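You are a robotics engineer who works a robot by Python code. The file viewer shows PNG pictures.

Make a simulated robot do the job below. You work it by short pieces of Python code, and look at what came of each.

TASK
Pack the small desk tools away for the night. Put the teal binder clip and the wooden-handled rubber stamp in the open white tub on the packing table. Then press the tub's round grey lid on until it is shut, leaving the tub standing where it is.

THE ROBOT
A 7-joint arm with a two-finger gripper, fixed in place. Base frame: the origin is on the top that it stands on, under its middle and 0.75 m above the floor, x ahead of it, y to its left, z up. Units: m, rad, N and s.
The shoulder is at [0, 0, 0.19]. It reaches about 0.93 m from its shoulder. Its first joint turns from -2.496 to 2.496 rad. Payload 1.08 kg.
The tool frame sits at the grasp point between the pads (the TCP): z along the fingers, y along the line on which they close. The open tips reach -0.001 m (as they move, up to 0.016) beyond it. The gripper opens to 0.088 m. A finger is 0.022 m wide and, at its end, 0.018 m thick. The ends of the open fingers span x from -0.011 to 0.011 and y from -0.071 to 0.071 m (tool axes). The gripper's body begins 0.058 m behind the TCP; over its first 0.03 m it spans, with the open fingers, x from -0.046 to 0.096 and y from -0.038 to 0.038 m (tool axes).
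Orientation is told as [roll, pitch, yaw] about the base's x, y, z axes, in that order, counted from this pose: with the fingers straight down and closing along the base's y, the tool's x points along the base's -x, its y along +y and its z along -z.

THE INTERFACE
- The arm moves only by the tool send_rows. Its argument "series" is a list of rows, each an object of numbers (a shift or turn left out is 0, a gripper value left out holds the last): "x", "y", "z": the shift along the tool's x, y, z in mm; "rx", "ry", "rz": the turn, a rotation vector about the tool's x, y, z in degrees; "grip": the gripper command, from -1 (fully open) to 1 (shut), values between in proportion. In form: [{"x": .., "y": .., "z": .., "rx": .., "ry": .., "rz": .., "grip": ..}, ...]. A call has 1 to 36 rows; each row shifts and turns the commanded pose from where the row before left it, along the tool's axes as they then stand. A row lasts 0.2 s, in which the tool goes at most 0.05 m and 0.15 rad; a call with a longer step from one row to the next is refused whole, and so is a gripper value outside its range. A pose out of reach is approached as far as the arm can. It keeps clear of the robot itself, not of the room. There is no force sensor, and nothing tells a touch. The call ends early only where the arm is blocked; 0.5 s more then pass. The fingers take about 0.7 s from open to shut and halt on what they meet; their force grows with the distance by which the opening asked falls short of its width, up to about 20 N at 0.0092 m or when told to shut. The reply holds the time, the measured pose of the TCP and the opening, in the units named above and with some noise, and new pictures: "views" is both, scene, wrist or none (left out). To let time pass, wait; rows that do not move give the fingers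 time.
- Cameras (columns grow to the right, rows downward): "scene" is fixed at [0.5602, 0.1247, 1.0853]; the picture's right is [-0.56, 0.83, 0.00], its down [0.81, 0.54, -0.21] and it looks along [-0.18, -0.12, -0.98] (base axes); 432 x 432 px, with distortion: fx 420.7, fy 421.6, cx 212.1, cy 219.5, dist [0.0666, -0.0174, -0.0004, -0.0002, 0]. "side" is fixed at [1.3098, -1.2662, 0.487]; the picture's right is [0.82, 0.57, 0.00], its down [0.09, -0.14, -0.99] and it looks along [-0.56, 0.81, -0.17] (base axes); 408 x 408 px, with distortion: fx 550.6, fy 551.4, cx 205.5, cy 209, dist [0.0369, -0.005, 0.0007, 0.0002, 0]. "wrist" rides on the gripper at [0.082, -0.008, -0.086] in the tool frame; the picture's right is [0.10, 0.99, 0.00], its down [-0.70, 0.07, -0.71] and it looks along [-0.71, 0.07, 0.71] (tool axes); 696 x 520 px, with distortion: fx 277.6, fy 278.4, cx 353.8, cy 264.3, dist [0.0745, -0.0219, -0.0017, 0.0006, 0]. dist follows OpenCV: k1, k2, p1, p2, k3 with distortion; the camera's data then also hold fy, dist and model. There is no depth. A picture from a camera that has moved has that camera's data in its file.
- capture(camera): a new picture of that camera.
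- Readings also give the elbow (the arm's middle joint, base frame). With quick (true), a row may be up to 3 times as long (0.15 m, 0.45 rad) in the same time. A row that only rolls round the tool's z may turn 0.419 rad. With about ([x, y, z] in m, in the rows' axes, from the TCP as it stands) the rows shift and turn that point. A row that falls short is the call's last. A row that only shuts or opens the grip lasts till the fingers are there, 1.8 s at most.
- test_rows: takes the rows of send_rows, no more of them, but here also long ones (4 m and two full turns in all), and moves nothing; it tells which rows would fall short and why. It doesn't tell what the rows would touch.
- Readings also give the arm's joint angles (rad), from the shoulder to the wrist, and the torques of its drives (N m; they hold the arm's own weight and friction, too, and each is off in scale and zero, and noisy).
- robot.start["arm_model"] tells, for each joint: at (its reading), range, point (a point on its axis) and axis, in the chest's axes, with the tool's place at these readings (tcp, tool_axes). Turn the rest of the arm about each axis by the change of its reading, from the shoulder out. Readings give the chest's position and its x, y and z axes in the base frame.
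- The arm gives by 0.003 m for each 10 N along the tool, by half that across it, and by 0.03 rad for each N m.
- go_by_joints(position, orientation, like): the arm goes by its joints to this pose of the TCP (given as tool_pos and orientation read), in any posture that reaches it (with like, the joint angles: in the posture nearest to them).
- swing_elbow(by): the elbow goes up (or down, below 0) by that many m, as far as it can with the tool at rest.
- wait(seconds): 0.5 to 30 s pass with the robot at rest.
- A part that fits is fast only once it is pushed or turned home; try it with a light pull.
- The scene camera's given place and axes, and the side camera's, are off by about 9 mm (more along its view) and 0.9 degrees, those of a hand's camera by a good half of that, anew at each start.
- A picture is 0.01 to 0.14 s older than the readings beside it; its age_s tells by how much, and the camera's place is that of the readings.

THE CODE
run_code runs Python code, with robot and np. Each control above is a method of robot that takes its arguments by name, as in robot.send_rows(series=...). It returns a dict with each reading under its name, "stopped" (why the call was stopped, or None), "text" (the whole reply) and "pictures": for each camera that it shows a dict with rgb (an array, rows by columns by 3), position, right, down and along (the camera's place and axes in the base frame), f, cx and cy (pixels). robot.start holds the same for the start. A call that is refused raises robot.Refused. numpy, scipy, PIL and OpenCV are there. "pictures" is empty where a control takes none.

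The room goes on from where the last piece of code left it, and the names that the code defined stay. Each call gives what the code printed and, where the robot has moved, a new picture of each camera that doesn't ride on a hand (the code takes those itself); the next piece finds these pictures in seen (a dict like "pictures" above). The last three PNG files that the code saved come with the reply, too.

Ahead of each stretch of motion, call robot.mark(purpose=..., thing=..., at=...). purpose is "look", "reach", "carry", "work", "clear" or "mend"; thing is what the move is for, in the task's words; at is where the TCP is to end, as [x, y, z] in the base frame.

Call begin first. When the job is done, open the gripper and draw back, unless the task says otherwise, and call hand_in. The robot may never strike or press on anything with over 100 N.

Request:
begin()

```text
The code runs in /workdir/runs/start0.
time_s: 0.0
tool_pos: [0.3404, -0.2273, 0.3727]
orientation: [0.001, -0.001, -0.001]
finger_gap: 0.0882
joint angles: [0.59, 0.133, 0.0, 0.3, 0.002, 0.515, -0.59]
joint torques: [0.18, -6.24, -0.48, -2.61, -0.01, 0.03, -0.08]
elbow: [0.1861, -0.1221, 0.6266]
chest position: [0.0, -0.0014, 0.2744]
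chest axes: [[1.0, 0.0, 0.0], [0.0, 1.0, 0.0], [0.0, 0.0, 1.0]]
at 0 s; pictures: scene, side
```

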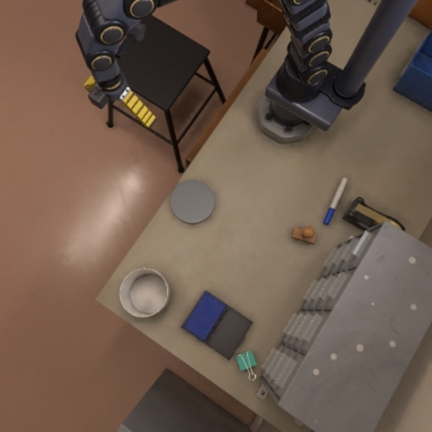

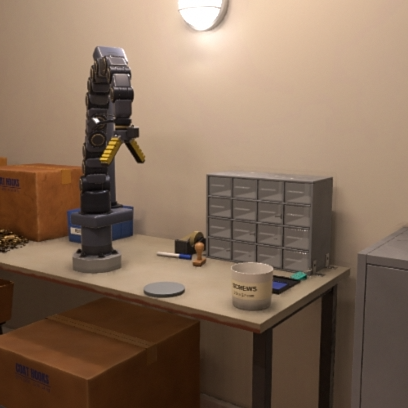

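```python
import cv2, json
from PIL import Image
s=robot.start
for k,v in s.items():
    if k!='pictures': print(k, v)
for k,p in s['pictures'].items():
    print(k,{a:b for a,b in p.items() if a!='rgb'})
def save(p,name,crop=None,sc=2):
    im=p['rgb'] if isinstance(p,dict) else p
    if crop: im=im[crop[1]:crop[3],crop[0]:crop[2]]
    im=cv2.resize(np.ascontiguousarray(im),None,fx=sc,fy=sc,interpolation=cv2.INTER_CUBIC)
    Image.fromarray(im).save(name)
save(s['pictures']['scene'],'scene.png',(90,150,390,420),4)
save(s['pictures']['side'],'side.png',(130,210,350,330),6)
w=robot.capture(camera='wrist')
print(w['text'])
save(w['pictures']['wrist'],'w.png',None,2)
```

```text
stopped None
text time_s: 0.0
tool_pos: [0.3404, -0.2273, 0.3727]
orientation: [0.001, -0.001, -0.001]
finger_gap: 0.0882
joint angles: [0.59, 0.133, 0.0, 0.3, 0.002, 0.515, -0.59]
joint torques: [0.18, -6.24, -0.48, -2.61, -0.01, 0.03, -0.08]
elbow: [0.1861, -0.1221, 0.6266]
chest position: [0.0, -0.0014, 0.2744]
chest axes: [[1.0, 0.0, 0.0], [0.0, 1.0, 0.0], [0.0, 0.0, 1.0]]
time_s 0.0
tool_pos [0.3404, -0.2273, 0.3727]
orientation [0.001, -0.001, -0.001]
finger_gap 0.0882
joint angles [0.59, 0.133, 0.0, 0.3, 0.002, 0.515, -0.59]
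joint torques [0.18, -6.24, -0.48, -2.61, -0.01, 0.03, -0.08]
elbow [0.1861, -0.1221, 0.6266]
chest position [0.0, -0.0014, 0.2744]
chest axes [[1.0, 0.0, 0.0], [0.0, 1.0, 0.0], [0.0, 0.0, 1.0]]
arm_model {'at': [0.59027, 0.13212, -0.00087, 0.30072, 0.00157, 0.51435, -0.58957], 'range': [[-2.46091, 2.46091], [-0.41888, 0.64577], [-0.62832, 0.62832], [-0.29671, 0.64577], [-2.86234, 2.86234], [-0.68068, 0.68068], [-3.00197, 3.00197]], 'point': [[0.0, 0.0, -0.085], [0.0183, -0.0123, 0.1097], [0.0543, -0.0363, 0.2132], [0.1863, -0.1243, 0.3534], [0.2329, -0.1555, 0.3518], [0.3403, -0.2273, 0.2725], [0.3402, -0.2273, 0.2125]], 'axis': [[0.0, 0.0, -1.0], [1.6696, 2.4925, 0.0], [1.533, -1.0269, -0.7717], [2.2239, 3.3248, -0.0063], [0.8308, -0.5558, -0.0282], [1.6681, 2.4935, 0.0001], [-0.0003, 0.0002, -1.0]], 'slides': [False, False, False, False, False, False, False], 'tcp': [0.3402, -0.2273, 0.0976], 'tool_axes': [[-1.0, 0.0001, 0.0003], [0.0001, 1.0, 0.0002], [-0.0003, 0.0002, -1.0]]}
scene {'position': array([0.5602, 0.1247, 1.0853]), 'right': array([-0.5555,  0.8315,  0.    ]), 'down': array([ 0.8123,  0.5426, -0.214 ]), 'along': array([-0.1779, -0.1188, -0.9768]), 'f': 420.7, 'cx': 212.1, 'cy': 219.5, 'fy': 421.6, 'dist': array([ 0.0666, -0.0174, -0.0004, -0.0002,  0.    ]), 'model': 'radial', 'age_s': 0.048}
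wrist {'position': array([ 0.2574, -0.2364,  0.4599]), 'right': array([-1.042e-01,  9.945e-01,  1.000e-04]), 'down': array([0.701 , 0.0734, 0.7094]), 'along': array([ 0.7056,  0.074 , -0.7048]), 'f': 277.6, 'cx': 353.8, 'cy': 264.3, 'fy': 278.4, 'dist': array([ 0.0745, -0.0219, -0.0017,  0.0006,  0.    ]), 'model': 'radial', 'age_s': 0.045}
side {'position': array([ 1.3098, -1.2662,  0.487 ]), 'right': array([0.8229, 0.5683, 0.    ]), 'down': array([ 0.0945, -0.1369, -0.9861]), 'along': array([-0.5603,  0.8114, -0.1663]), 'f': 550.6, 'cx': 205.5, 'cy': 209.0, 'fy': 551.4, 'dist': array([ 0.0369, -0.005 ,  0.0007,  0.0002,  0.    ]), 'model': 'radial', 'age_s': 0.052}
taken
at 0 s; pictures: scene.png, side.png, w.png
```

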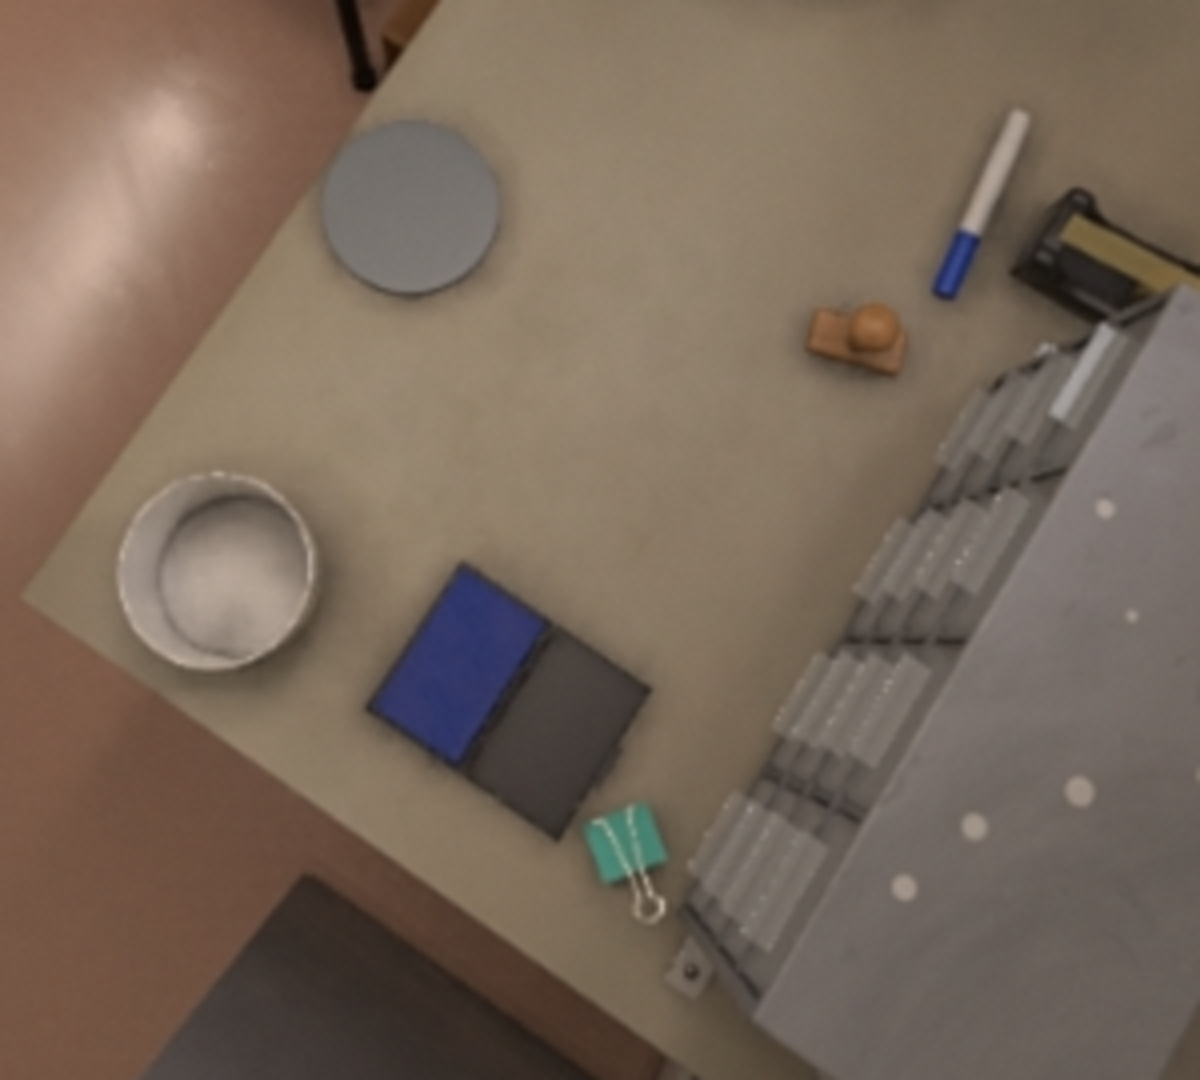

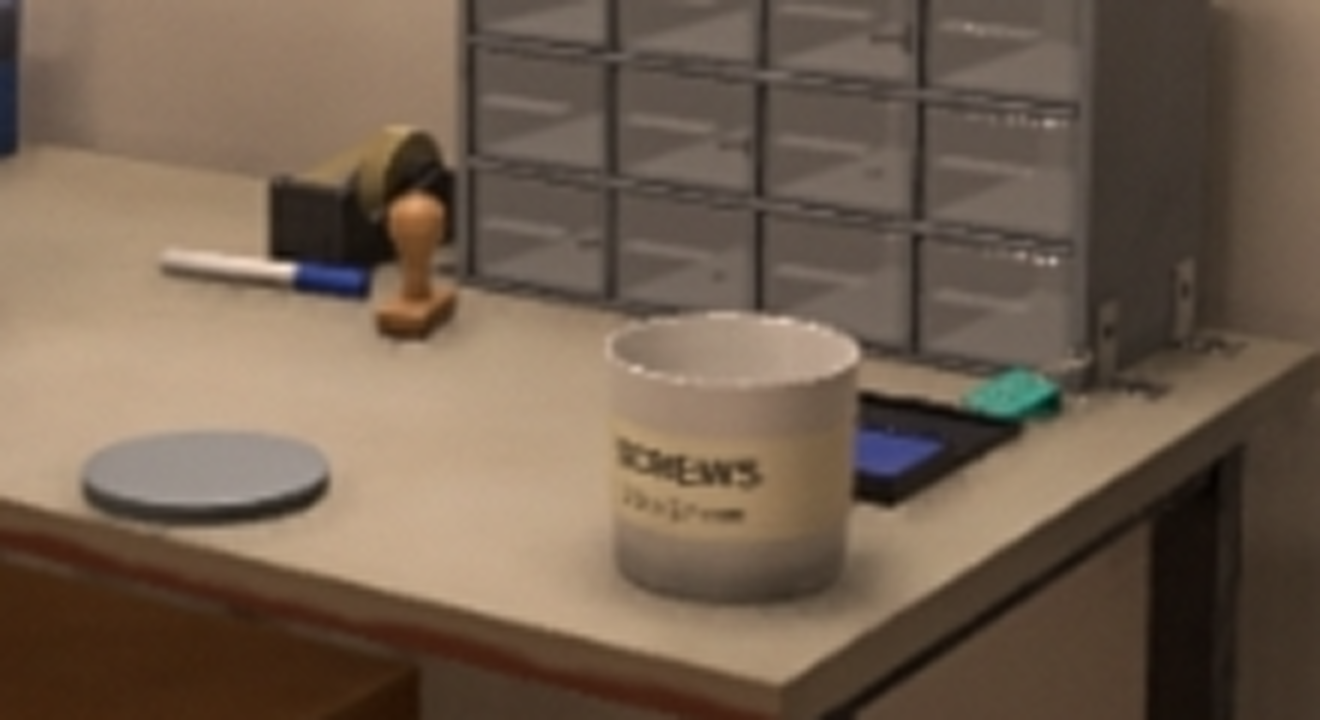

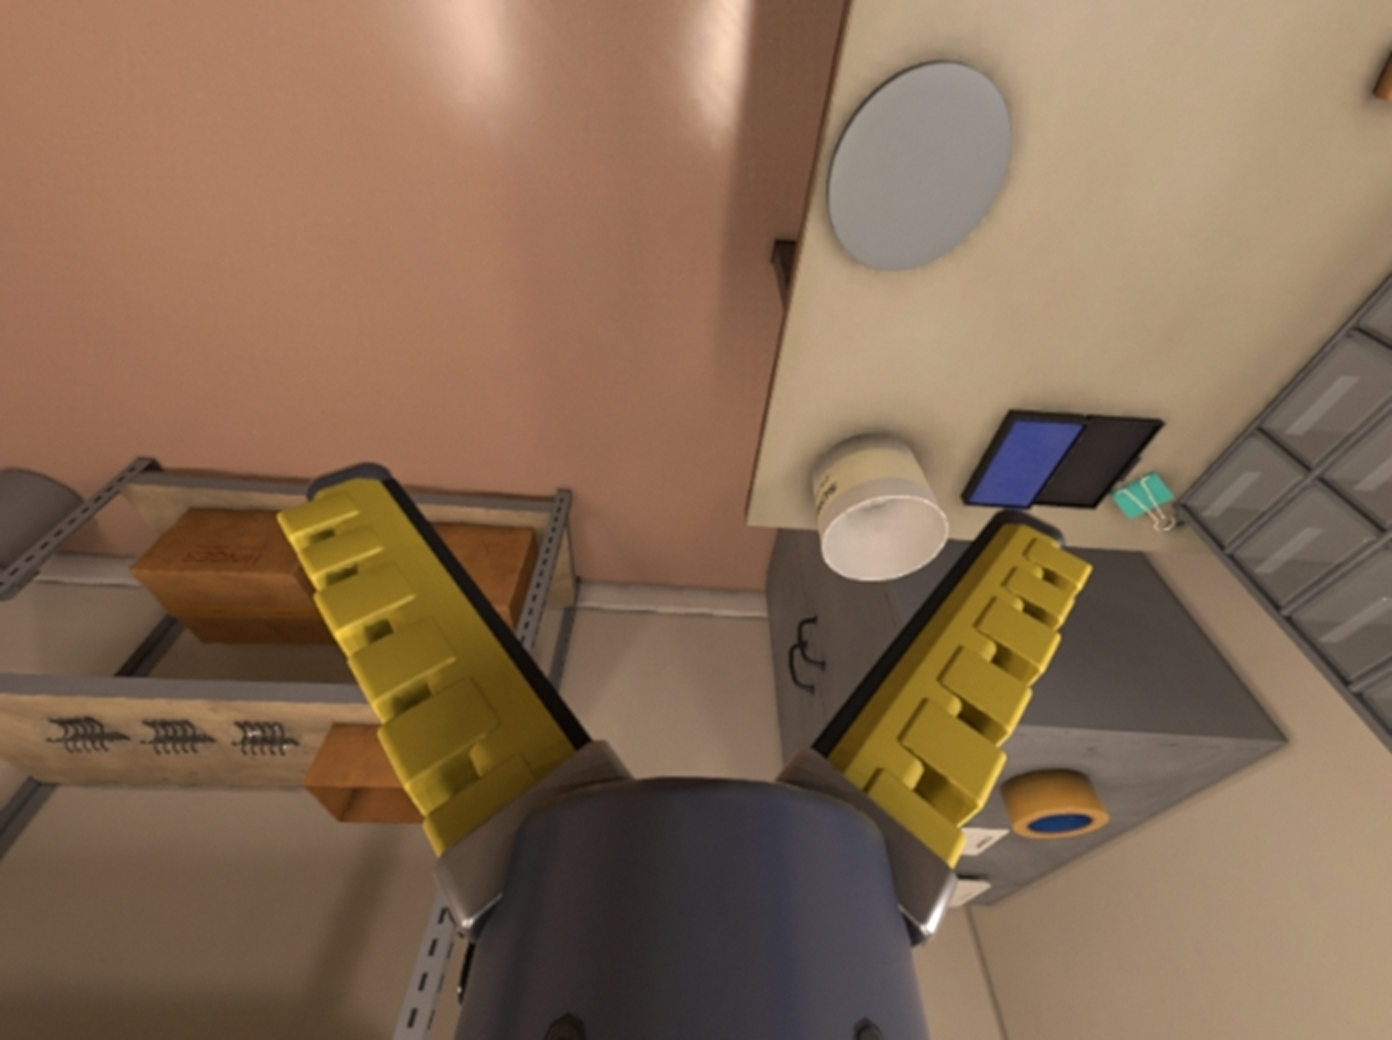

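```python
from scipy.spatial.transform import Rotation as Rot
from scipy.optimize import least_squares
def Kof(p): return np.array([[p['f'],0,p['cx']],[0,p['fy'],p['cy']],[0,0,1.]])
def Rc(p): return np.array([p['right'],p['down'],p['along']])
def ray(p,uv):
    n=cv2.undistortPoints(np.array([[uv]],float),Kof(p),np.array(p['dist']))[0,0]
    d=Rc(p).T@np.array([n[0],n[1],1]); return np.array(p['position']),d/np.linalg.norm(d)
def onz(p,uv,z=0):
    o,d=ray(p,uv); return o+d*(z-o[2])/d[2]
def proj(p,X):
    X=np.atleast_2d(X)-p['position']; c=X@Rc(p).T
    return cv2.projectPoints(c,np.zeros(3),np.zeros(3),Kof(p),np.array(p['dist']))[0][:,0]
def tri(*obs):
    A=np.zeros((3,3));b=np.zeros(3)
    for p,uv in obs:
        o,d=ray(p,uv);M=np.eye(3)-np.outer(d,d);A+=M;b+=M@o
    X=np.linalg.solve(A,b)
    return X,[np.round(proj(p,X)[0]-uv,1) for p,uv in obs]
def multi(cam,n=6):
    ps=[robot.capture(camera=cam)['pictures'][cam] for i in range(n)]
    p=dict(ps[-1]); p['rgb']=np.mean([q['rgb'] for q in ps],0).round().astype(np.uint8)
    for k in ('position','right','down','along'): p[k]=np.mean([q[k] for q in ps],0)
    return p
SC0=multi('scene');SD0=multi('side');W0=multi('wrist')
sc=lambda x,y:((x+.5)/4-.5+90,(y+.5)/4-.5+150)
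sd=lambda x,y:((x+.5)/6-.5+130,(y+.5)/6-.5+210)
wr=lambda x,y:((x+.5)/2-.5,(y+.5)/2-.5)
np.set_printoptions(precision=4,suppress=True)
print('corner',tri((SC0,sc(20,597)),(SD0,sd(782,686)),(W0,wr(747,524))))
print('lid',tri((SC0,sc(411,206)),(SD0,sd(206,468)),(W0,wr(920,168))))
print('tub rim',tri((SC0,sc(217,571)),(SD0,sd(733,349)),(W0,wr(884,536))))
print('knob',tri((SC0,sc(875,327)),(SD0,sd(416,218))))
print('clip',tri((SC0,sc(625,843)),(SD0,sd(1015,390)),(W0,wr(1143,497))))
print('pad corner',tri((SC0,sc(366,708)),(SD0,sd(893,495)),(W0,wr(963,500))))
for n,uv in dict(lidL=(322,206),lidR=(500,206),lidT=(411,119),lidB=(411,294)).items(): print(n,onz(SC0,sc(*uv),0.01))
for n,uv in dict(edge=(440,0),edge2=(200,352),corner=(20,597),e3=(700,1040),cab1=(685,905),cab2=(1045,345)).items(): print(n,onz(SC0,sc(*uv),0.0))
for n,uv in dict(edge=(850,0),edge2=(790,290),corner=(747,524),e3=(1200,554)).items(): print(n,onz(W0,wr(*uv),0.0))
save(SC0,'scene.png',None,3); save(SD0,'side.png',None,3); save(W0,'w.png',(360,0,696,320),4)
```

```text
corner (array([ 0.6996, -0.1442, -0.0045]), [array([-1.6,  0.1]), array([ 1.7, -1.7]), array([ 0.2, -2.9])])
lid (array([ 0.3485, -0.0796,  0.0015]), [array([ 0.1, -0.8]), array([0.9, 0.1]), array([-0.4, -0.3])])
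tub rim (array([ 0.6111, -0.0337,  0.0938]), [array([-0.8, -0.4]), array([ 1.2, -0.8]), array([ 0.2, -1.8])])
knob (array([0.263 , 0.214 , 0.0547]), [array([ 0. , -0.8]), array([0.6, 0.1])])
clip (array([0.6104, 0.2567, 0.0072]), [array([-0.1,  0.8]), array([ 0.4, -1.3]), array([-1.6, -2.1])])
pad corner (array([0.6337, 0.0792, 0.0033]), [array([-0.7,  0.4]), array([ 1.1, -1.6]), array([-0.7, -2.7])])
lidL [ 0.3847 -0.1257  0.01  ]
lidR [ 0.3194 -0.0281  0.01  ]
lidT [ 0.3026 -0.1107  0.01  ]
lidB [ 0.401  -0.0435  0.01  ]
edge [ 0.2192 -0.1441  0.    ]
edge2 [ 0.5079 -0.1378  0.    ]
corner [ 0.6968 -0.1399  0.    ]
e3 [0.6769 0.3528 0.    ]
cab1 [0.6187 0.3059 0.    ]
cab2 [0.1982 0.317  0.    ]
edge [ 0.2738 -0.1513  0.    ]
edge2 [ 0.4379 -0.1506  0.    ]
corner [ 0.7048 -0.144   0.    ]
e3 [0.6999 0.3928 0.    ]
at 0 s; pictures: scene.png, side.png, w.png
```

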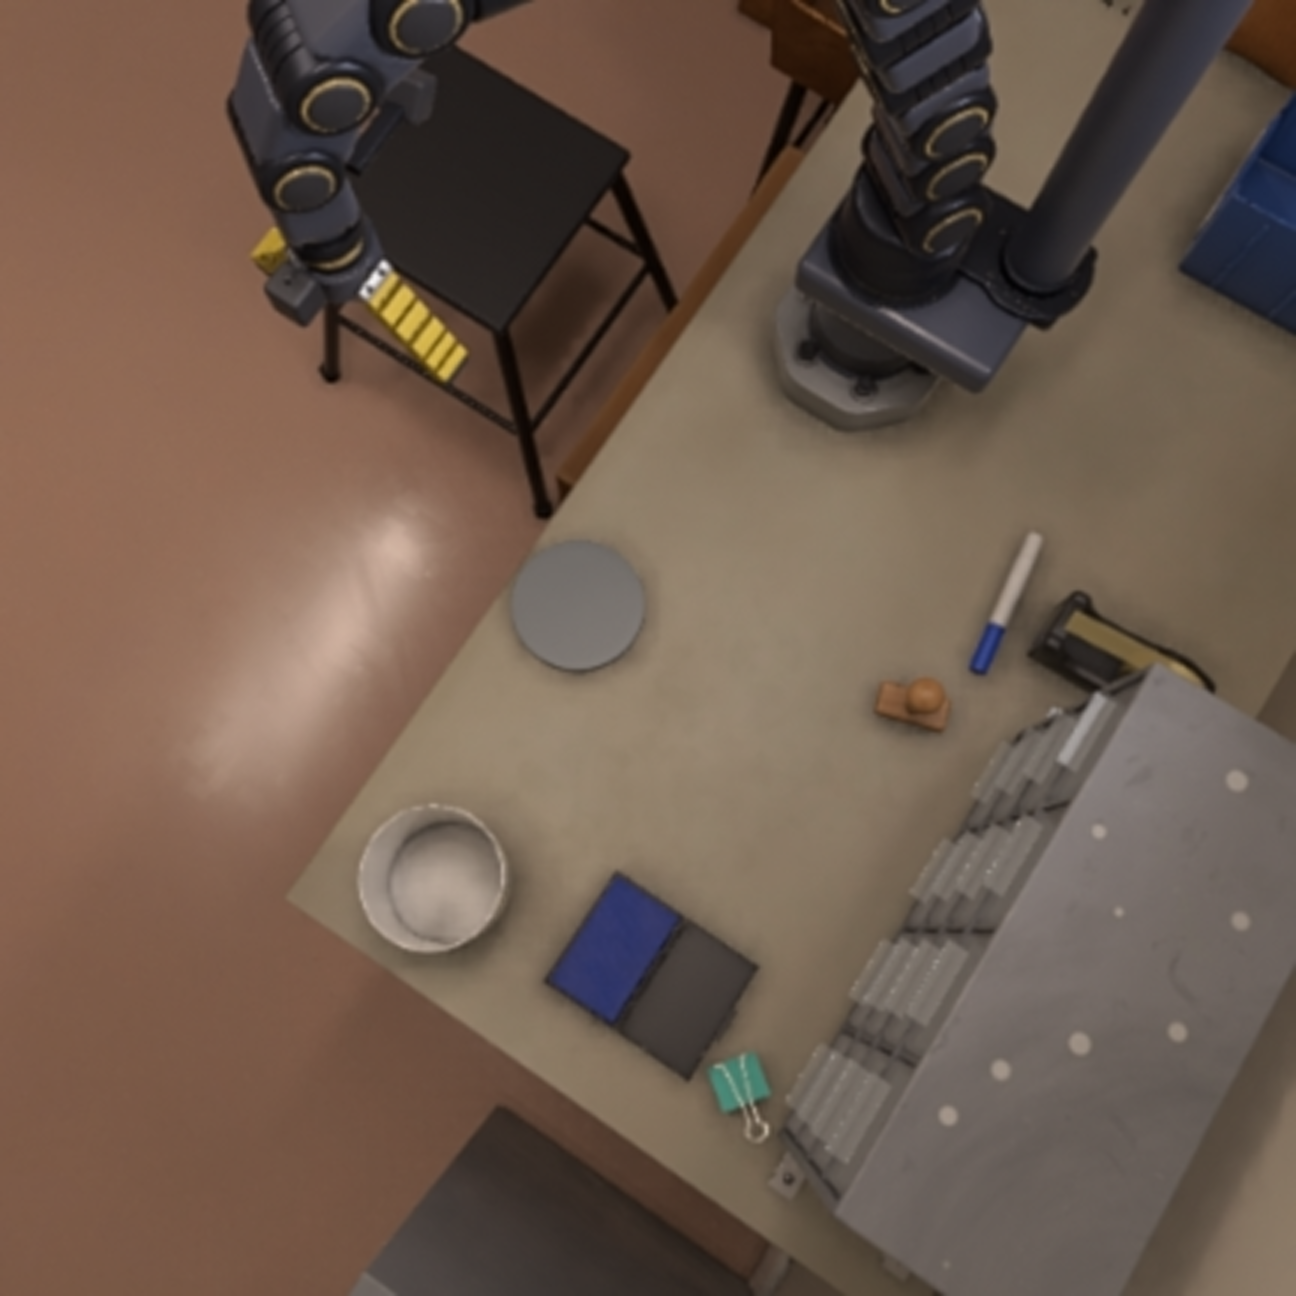

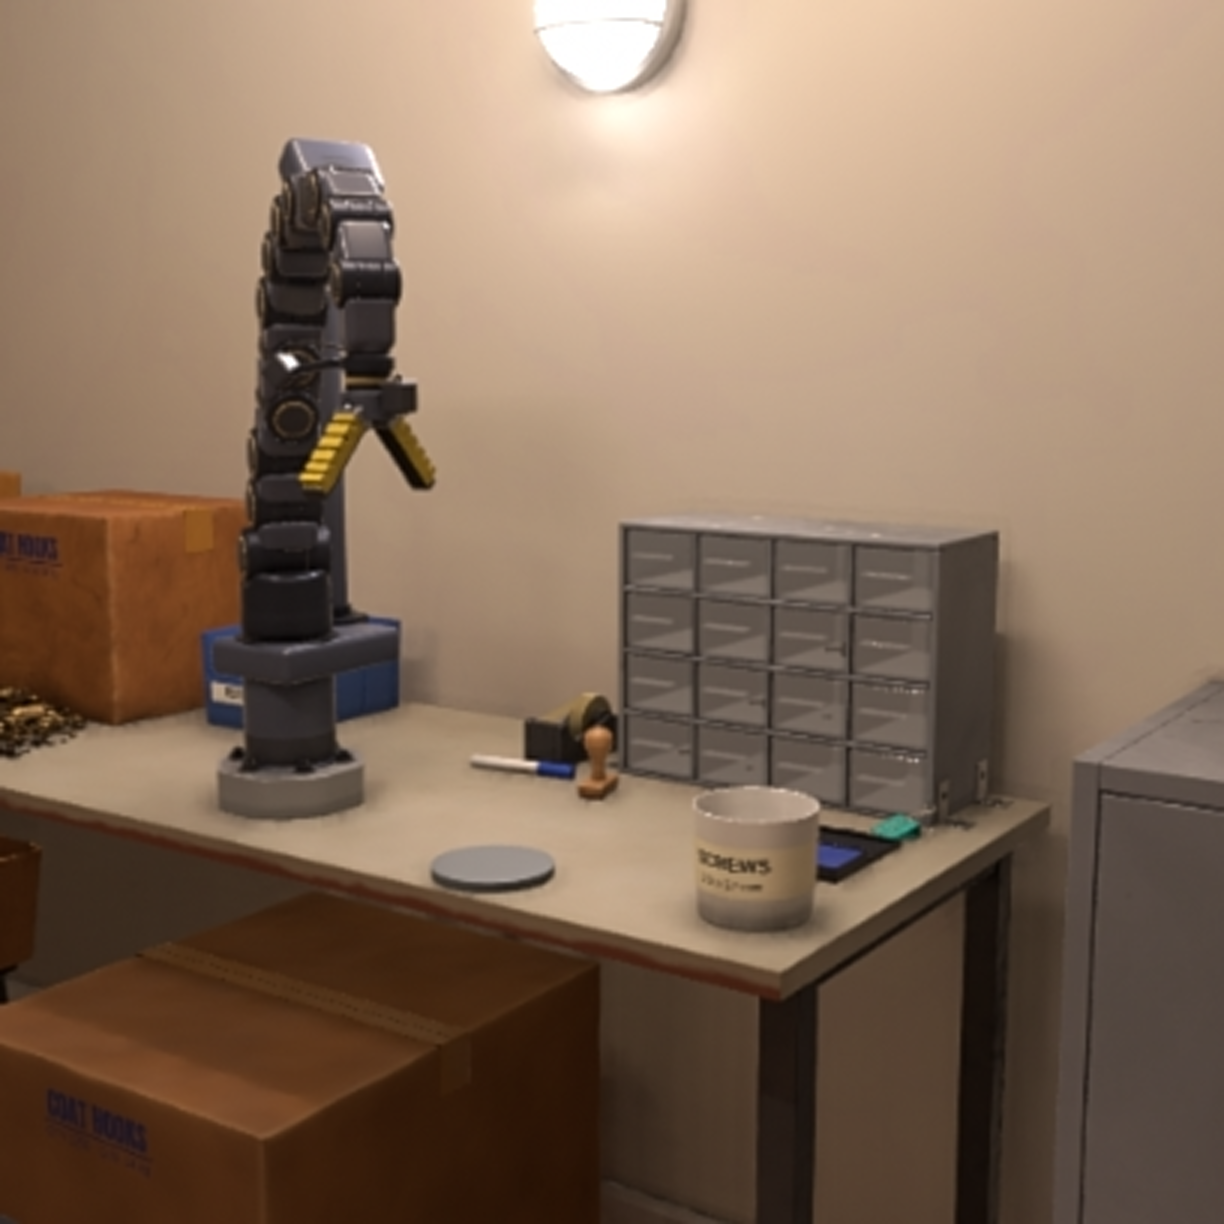

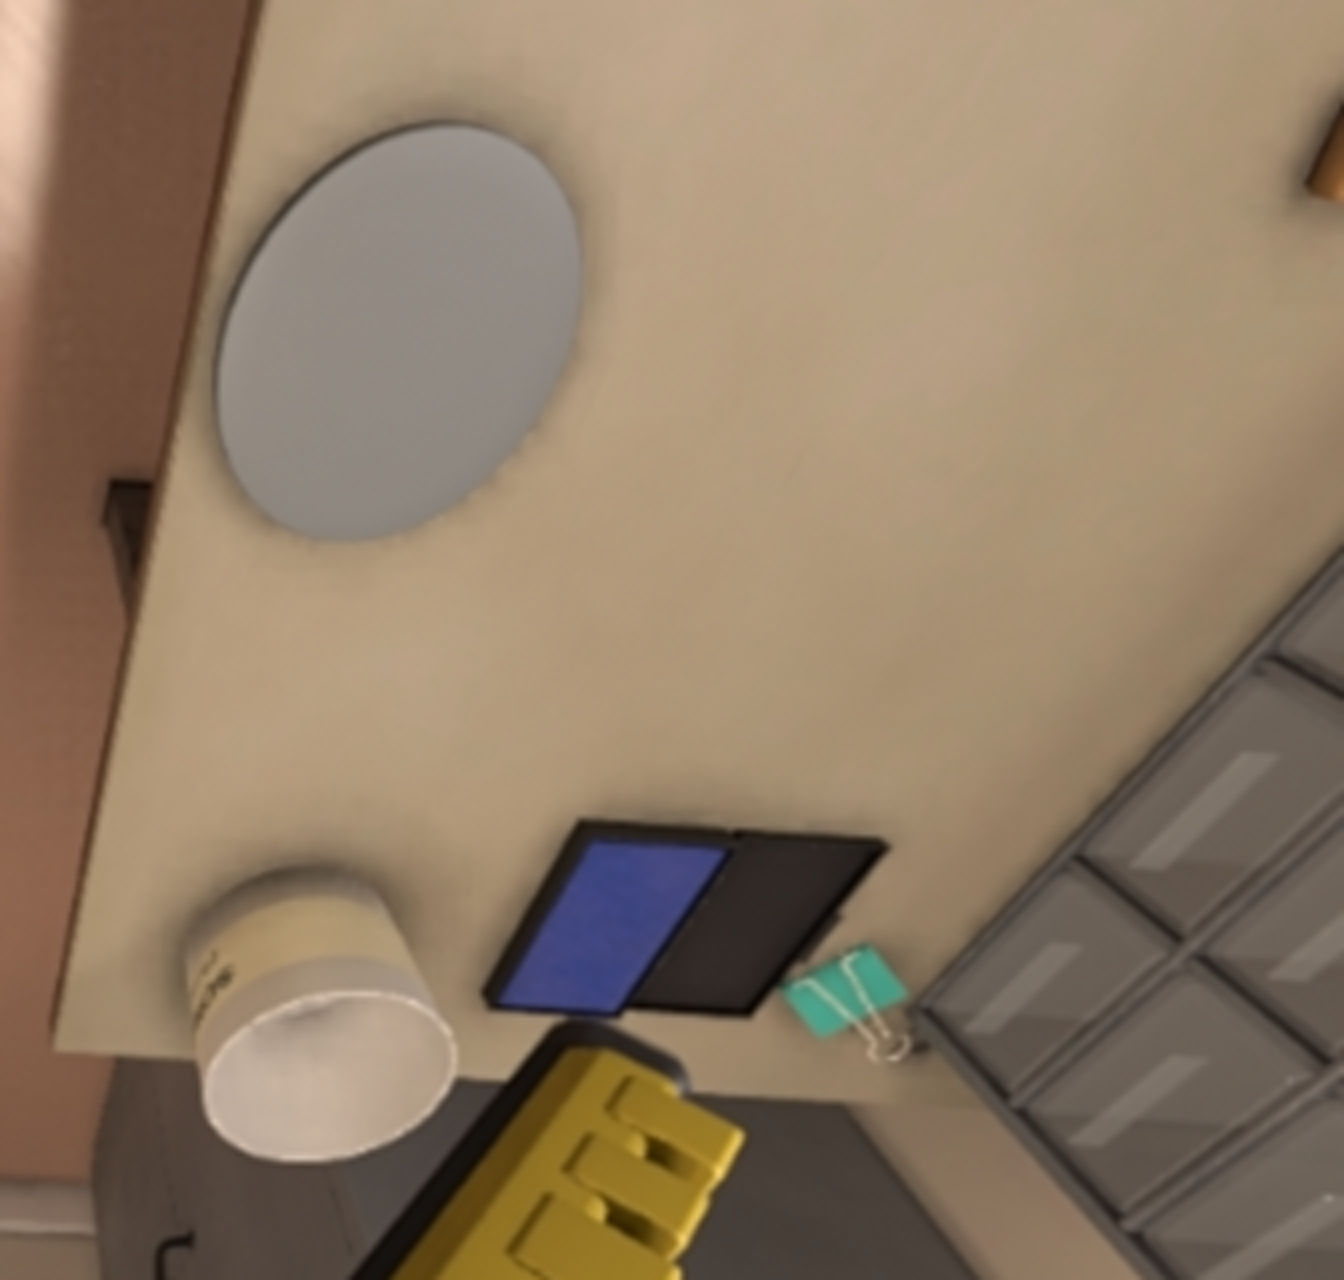

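```python
def grid(p,crop,scl,step=10,gam=1.0):
    im=p['rgb'][crop[1]:crop[3],crop[0]:crop[2]]
    im=cv2.resize(np.ascontiguousarray(im),None,fx=scl,fy=scl,interpolation=cv2.INTER_LANCZOS4)
    im=(255*(im/255.)**gam).astype(np.uint8)
    for u in range((crop[0]//step+1)*step,crop[2],step):
        x=int((u-crop[0]+.5)*scl); cv2.line(im,(x,0),(x,8),(255,255,0),1); cv2.putText(im,str(u),(x-12,22),0,0.4,(255,255,0),1)
    for v in range((crop[1]//step+1)*step,crop[3],step):
        y=int((v-crop[1]+.5)*scl); cv2.line(im,(0,y),(8,y),(255,255,0),1); cv2.putText(im,str(v),(10,y+4),0,0.4,(255,255,0),1)
    return im
def sv(im,name): Image.fromarray(im).save(name)
sv(grid(SC0,(210,320,310,420),10,gam=.8),'a.png')
sv(grid(SD0,(80,90,170,180),11,gam=.6),'b.png')
sv(grid(SD0,(260,230,350,300),12,gam=.8),'c.png')
```

```text
at 0 s; pictures: a.png, b.png, c.png
```

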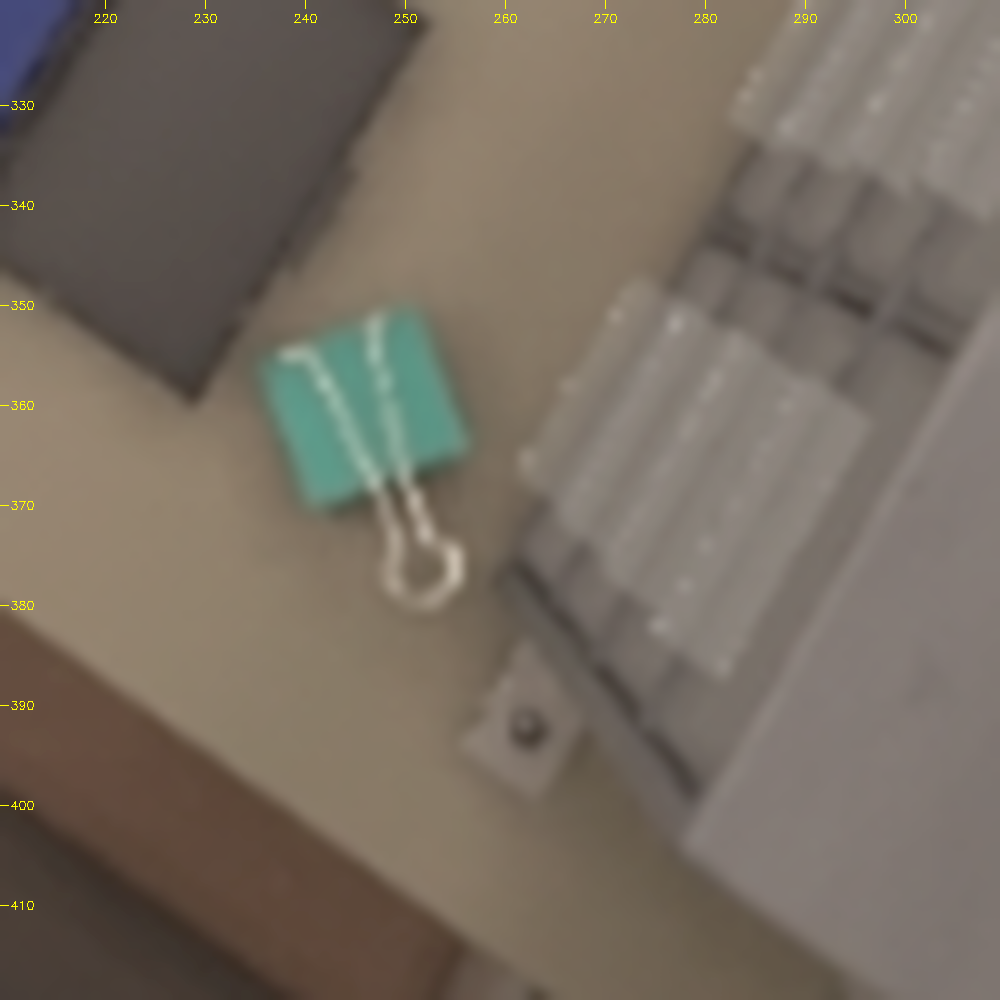

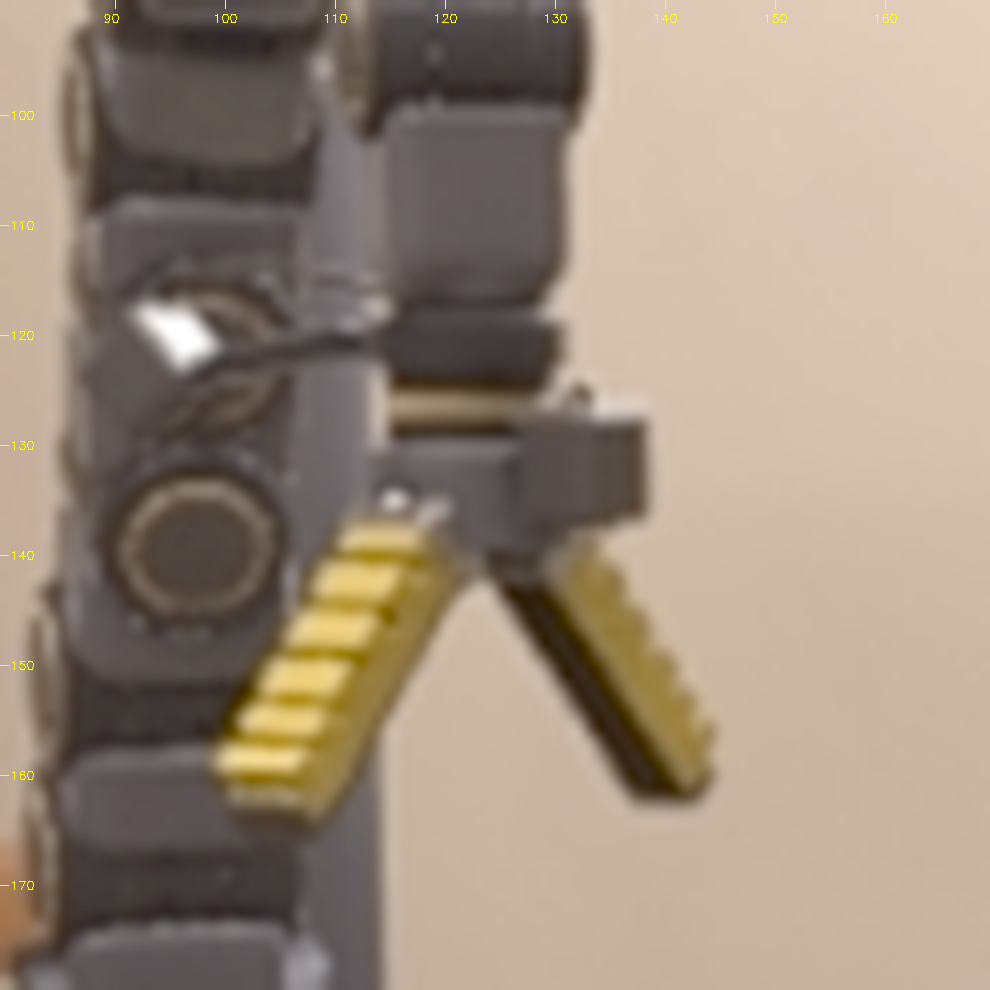

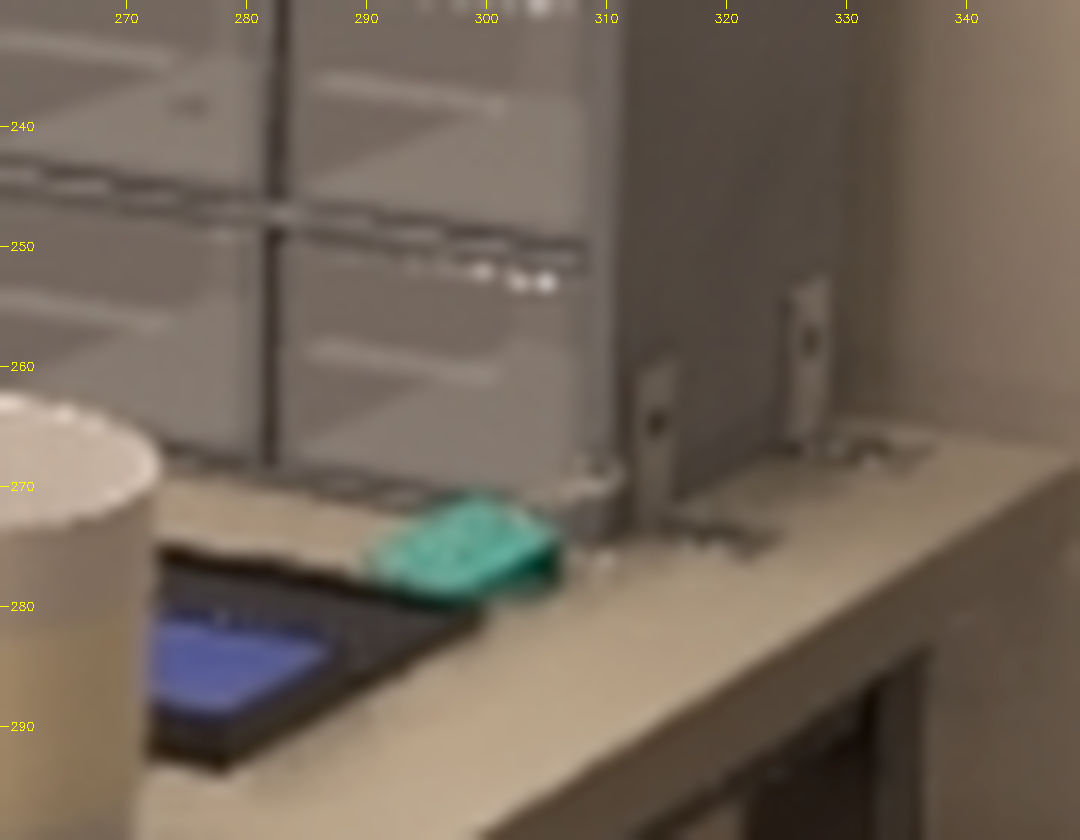

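```python
w4=lambda x,y:((x+.5)/4-.5+360,(y+.5)/4-.5)
a10=lambda x,y:((x+.5)/10-.5+210,(y+.5)/10-.5+320)
c12=lambda x,y:((x+.5)/12-.5+260,(y+.5)/12-.5+230)
s3=lambda x,y:((x+.5)/3-.5,(y+.5)/3-.5)
for n,uv,z in [('jawA',(258,361),.003),('jawB',(414,304),.003),('spB',(470,450),.018),('spA',(312,512),.018),('loop',(422,570),.028),('loopend',(432,607),.03),('padc',(194,407),.005),('padc2',(432,18),.005),('cab',(505,570),0),('h1',(519,470),.045),('h2',(636,281),.045)]:
    print(n,onz(SC0,a10(*uv),z))
for n,uv,z in [('jawA',(782,990),.003),('jawB',(866,943),.003),('spB',(908,993),.018),('spA',(821,1038),.018),('loop',(888,1048),.028),('padc',(751,1017),.005),('padc2',(889,846),.005),('cab',(915,1008),0),('cab2',(1344,545),0)]:
    print('w',n,onz(W0,w4(*uv),z))
print('cabtop R',tri((SC0,s3(836,1216)),(SD0,s3(940,544))))
print('cabtop L',tri((SC0,s3(1158,666)),(SD0,s3(620,523))))
for n,uv in dict(a=(819,309),b=(807,346),c=(898,376),d=(908,338)).items(): print('stamp',n,onz(SC0,sc(*uv),0.014))
for n,uv in dict(a=(118,571),b=(317,571),c=(217,472),d=(217,670)).items(): print('rim',n,onz(SC0,sc(*uv),0.097))
for n,uv in dict(a=(160,575),b=(314,575),c=(237,497),d=(237,655)).items(): print('floor',n,onz(SC0,sc(*uv),0.002))
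sv(grid(SC0,(280,210,330,260),16,gam=.8),'a.png')
sv(grid(SD0,(135,230,225,305),12,gam=.8),'b.png')
sv(grid(SD0,(220,250,290,320),14,gam=.8),'c.png')
```

```text
jawA [0.6143 0.2292 0.003 ]
jawB [0.5819 0.2538 0.003 ]
spB [0.6021 0.2809 0.018 ]
spA [0.6349 0.257  0.018 ]
loop [0.6304 0.2842 0.028 ]
loopend [0.6358 0.2902 0.03  ]
padc [0.6317 0.2218 0.005 ]
padc2 [0.5225 0.2211 0.005 ]
cab [0.6211 0.305  0.    ]
h1 [0.5983 0.2887 0.045 ]
h2 [0.5475 0.2894 0.045 ]
w jawA [0.6192 0.2335 0.003 ]
w jawB [0.5851 0.255  0.003 ]
w spB [0.6034 0.2809 0.018 ]
w spA [0.6378 0.2587 0.018 ]
w loop [0.6328 0.2855 0.028 ]
w padc [0.6376 0.2273 0.005 ]
w padc2 [0.5276 0.2245 0.005 ]
w cab [ 0.6273  0.3129 -0.    ]
w cab2 [ 0.3865  0.3058 -0.    ]
cabtop R (array([0.6253, 0.3073, 0.2903]), [array([ 0.1, -0.5]), array([ 0.3, -0.1])])
cabtop L (array([0.2312, 0.3056, 0.288 ]), [array([ 0. , -1.4]), array([0.8, 0.1])])
stamp a [0.2629 0.1825 0.014 ]
stamp b [0.288  0.1887 0.014 ]
stamp c [0.2723 0.2471 0.014 ]
stamp d [0.2475 0.2398 0.014 ]
rim a [ 0.6421 -0.0784  0.097 ]
rim b [0.5788 0.017  0.097 ]
rim c [ 0.5646 -0.0643  0.097 ]
rim d [0.6555 0.0015 0.097 ]
floor a [ 0.6374 -0.0744  0.002 ]
floor b [0.5837 0.0065 0.002 ]
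floor c [ 0.5709 -0.0626  0.002 ]
floor d [ 0.6504 -0.0053  0.002 ]
at 0 s; pictures: a.png, b.png, c.png
```

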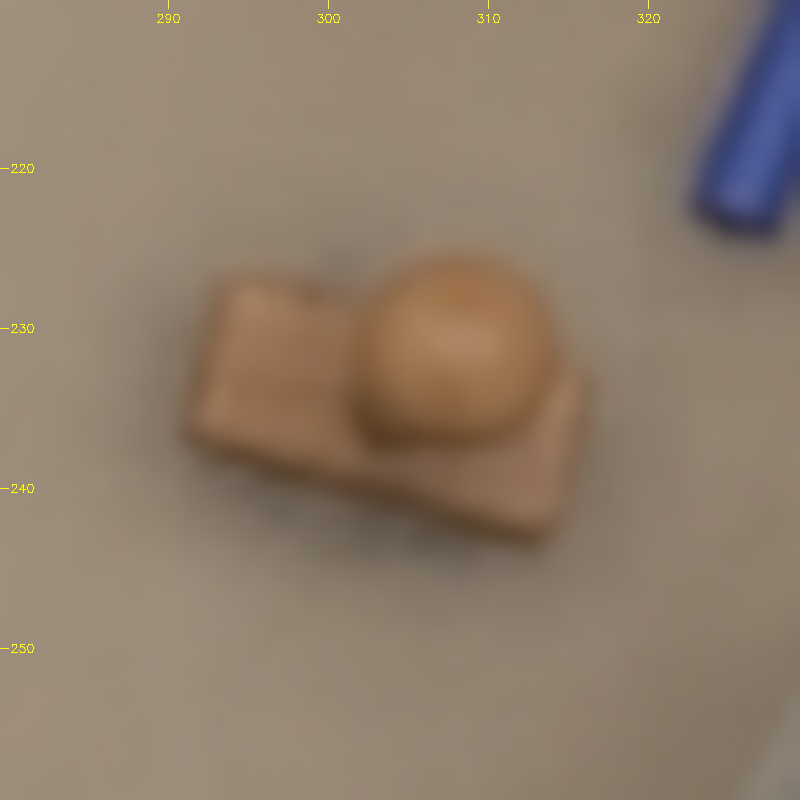

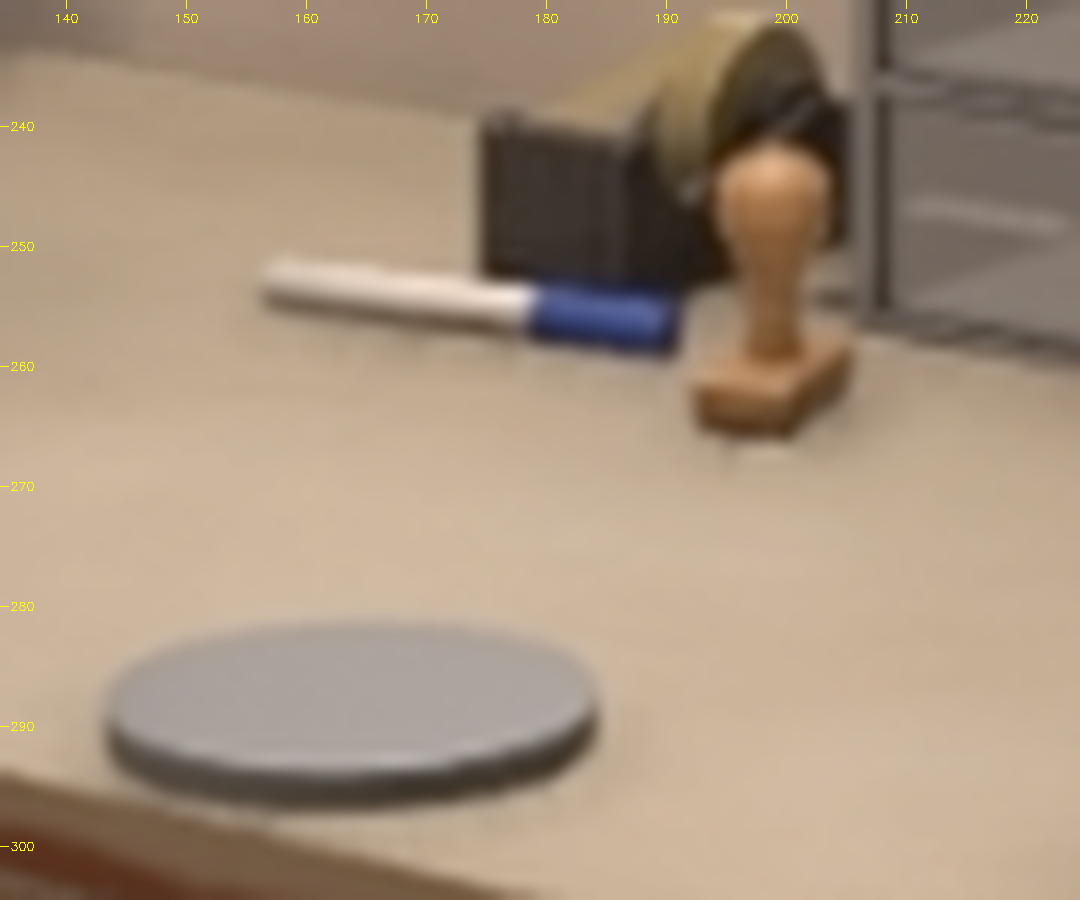

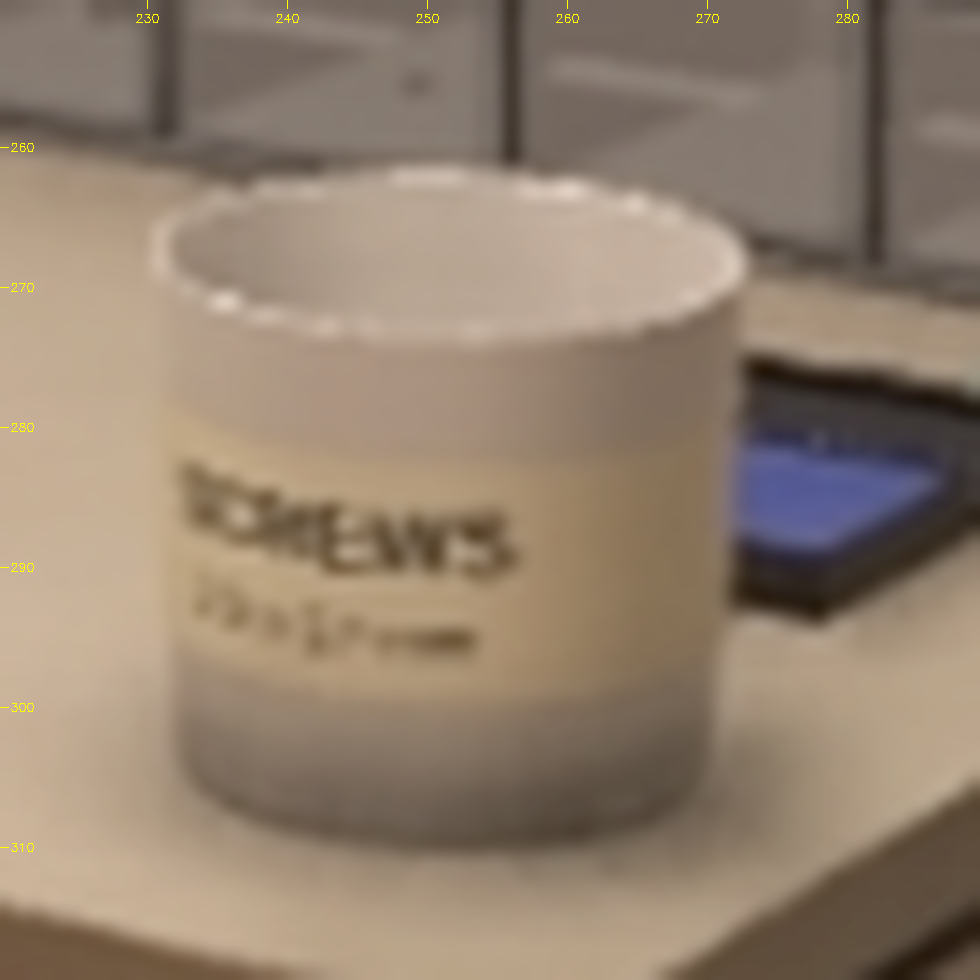

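```python
from scipy.spatial.transform import Slerp
R0=np.diag([-1.,1,-1])
def Rof(o): return Rot.from_euler('xyz',o).as_matrix()@R0
def eul(R): return Rot.from_matrix(R@R0).as_euler('xyz')
def Rx(a): return Rot.from_euler('x',a,degrees=True).as_matrix()
def Ry(a): return Rot.from_euler('y',a,degrees=True).as_matrix()
def Rz(a): return Rot.from_euler('z',a,degrees=True).as_matrix()
def gv(gap): return float(np.clip(1-2*gap/0.088,-1,1))
cmd={'p':np.array([0.3402,-0.2273,0.3722]),'R':Rof([0,0,0]),'g':-1.}
def totool(r,p):
    R=Rof(r['orientation']);t=np.array(r['tool_pos'])
    q=dict(p);q['position']=R.T@(p['position']-t)
    for k in('right','down','along'):q[k]=R.T@p[k]
    return q
WT=totool(robot.start,W0)
print({k:WT[k] for k in('position','right','down','along')})
def onx(p,uv,x):
    o,d=ray(p,uv); return o+d*(x-o[0])/d[0]
sv(grid(W0,(130,220,330,420),5,gam=.7),'a.png');sv(grid(W0,(370,240,570,440),5,gam=.7),'b.png')
for n,uv in dict(Ltipin=(390,470),Ltipout=(308,490),Ly=(279,515),Lroot=(590,742),Lrootout=(440,858),Rtipin=(1000,515),Rtipout=(1062,535),Ry=(1091,568),Rroot=(812,748),Rrootout=(957,865)).items(): print(n,onx(WT,wr(*uv),0.011))
am=robot.start['arm_model']
def fk(q):
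    T=np.eye(4);pts=[]
    ch=np.array([0,0,0.2744])
    for i in range(7):
        ax=np.array(am['axis'][i]);pt=np.array(am['point'][i])+ch
        pts.append((T@np.r_[pt,1])[:3])
        Ri=Rot.from_rotvec(ax*(q[i]-am['at'][i])).as_matrix()
        Ti=np.eye(4);Ti[:3,:3]=Ri;Ti[:3,3]=pt-Ri@pt;T=T@Ti
    return (T@np.r_[np.array(am['tcp'])+ch,1])[:3],T[:3,:3]@np.array(am['tool_axes']).T,np.array(pts)
def rows_from(poses,c=None):
    c=c or cmd;p,R=c['p'],c['R'];rows=[]
    for P,Q,g in poses:
        d=R.T@(P-p)*1000;rv=Rot.from_matrix(R.T@Q).as_rotvec(degrees=True)
        rows.append(dict(x=float(d[0]),y=float(d[1]),z=float(d[2]),rx=float(rv[0]),ry=float(rv[1]),rz=float(rv[2]),grip=float(g)));p,R=P,Q
    return rows
def plan(wps,v=0.045,w=0.135,blend=0.04,c=None,ease=True):
    """wps: (pos,R,grip[,speed per row]); corners rounded; returns poses, one per row"""
    c=c or cmd
    P=[c['p']]+[np.array(a[0],float) for a in wps];Q=[c['R']]+[a[1] for a in wps];G=[c['g']]+[a[2] for a in wps]
    V=[a[3] if len(a)>3 else v for a in wps]
    T=[0]
    for i in range(len(wps)):
        T.append(T[-1]+max(np.linalg.norm(P[i+1]-P[i])/V[i],Rot.from_matrix(Q[i].T@Q[i+1]).magnitude()/w,1e-3))
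    T=np.array(T);sl=Slerp(T,Rot.from_matrix(np.array(Q)));P=np.array(P)
    n=int(np.ceil(T[-1]+(1 if ease else 0)-1e-6));n=max(n,1)
    if ease and n>=3:
        wt=np.ones(n);wt[0]=wt[-1]=.5
    else: wt=np.ones(n)
    ts=np.cumsum(wt)/wt.sum()*T[-1];out=[]
    for t in ts:
        h=min(blend/0.04,t,T[-1]-t);h=max(h,0)
        tt=np.clip(t+np.linspace(-h,h,9),0,T[-1])
        p=np.array([np.interp(tt,T,P[:,k]).mean() for k in range(3)])
        out.append((p,sl(tt).mean().as_matrix(),float(np.interp(t,T,G))))
    return out
last=robot.start
def go(poses,views='none'):
    global last
    for i in range(0,len(poses),36):
        ch=poses[i:i+36]
        last=robot.send_rows(series=rows_from(ch),views=views)
        cmd['p'],cmd['R'],cmd['g']=ch[-1]
        if last['stopped']: print('STOPPED',last['text']);break
    e=np.array(last['tool_pos'])-cmd['p'];er=Rot.from_matrix(Rof(last['orientation'])@cmd['R'].T).as_rotvec()
    print('t',last['time_s'],'pos',last['tool_pos'],'err',e,'rot err',er,'gap',last['finger_gap'],'\n q',last['joint angles'],'tau',last['joint torques'])
    return last
def test(wps,c=None):
    r=robot.test_rows(series=rows_from([a[:3] for a in wps],c));print(r['text'])
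Rclip=Rz(54)@Ry(-28)@R0
print(Rclip)
Gc=np.array([0.6145,0.2615,0.008])-0.008*Rclip[:,2]
Rin=Rz(0)@R0
Rside=np.array([[-1,0,0],[0,0,1],[0,1,0.]]).T; print(np.linalg.det(Rside))
Rst=Rz(15)@Ry(0)@R0
test([(Gc-0.1*Rclip[:,2],Rclip,0),(Gc,Rclip,0),(Gc-0.15*Rclip[:,2],Rclip,0),([0.611,-0.032,0.16],Rin,0),([0.611,-0.032,0.045],Rin,0),([0.611,-0.032,0.16],Rin,0),([0.266,0.214,0.15],Rst,0),([0.266,0.214,0.055],Rst,0)])
```

```text
{'position': array([ 0.0829, -0.0091, -0.0873]), 'right': array([0.1052, 0.9944, 0.0008]), 'down': array([-0.7016,  0.0748, -0.7086]), 'along': array([-0.7048,  0.074 ,  0.7056])}
Ltipin [ 0.011  -0.0602 -0.0063]
Ltipout [ 0.011  -0.0707 -0.0133]
Ly [ 0.011  -0.072  -0.0196]
Lroot [ 0.011  -0.0168 -0.0556]
Lrootout [ 0.011  -0.0308 -0.0687]
Rtipin [ 0.011   0.0573 -0.0052]
Rtipout [ 0.011   0.0678 -0.0097]
Ry [ 0.011   0.0694 -0.018 ]
Rroot [ 0.011   0.0124 -0.055 ]
Rrootout [ 0.011   0.0278 -0.0677]
[[-0.519  -0.809   0.2759]
 [-0.7143  0.5878  0.3798]
 [-0.4695  0.     -0.8829]]
1.0
Traceback (most recent call last):
  File "code5", line 77, in <module>
    test([(Gc-0.1*Rclip[:,2],Rclip,0),(Gc,Rclip,0),(Gc-0.15*Rclip[:,2],Rclip,0),([0.611,-0.032,0.16],Rin,0),([0.611,-0.032,0.045],Rin,0),([0.611,-0.032,0.16],Rin,0),([0.266,0.214,0.15],Rst,0),([0.266,0.214,0.055],Rst,0)])
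    ~~~~^^^^^^^^^^^^^^^^^^^^^^^^^^^^^^^^^^^^^^^^^^^^^^^^^^^^^^^^^^^^^^^^^^^^^^^^^^^^^^^^^^^^^^^^^^^^^^^^^^^^^^^^^^^^^^^^^^^^^^^^^^^^^^^^^^^^^^^^^^^^^^^^^^^^^^^^^^^^^^^^^^^^^^^^^^^^^^^^^^^^^^^^^^^^^^^^^^^^^^^^^^^^^^^^^^^^^
  File "code5", line 70, in test
    r=robot.test_rows(series=rows_from([a[:3] for a in wps],c));print(r['text'])
                             ~~~~~~~~~^^^^^^^^^^^^^^^^^^^^^^^^
  File "code5", line 35, in rows_from
    d=R.T@(P-p)*1000;rv=Rot.from_matrix(R.T@Q).as_rotvec(degrees=True)
           ~^~
TypeError: unsupported operand type(s) for -: 'list' and 'list'
at 0 s; pictures: a.png, b.png
```

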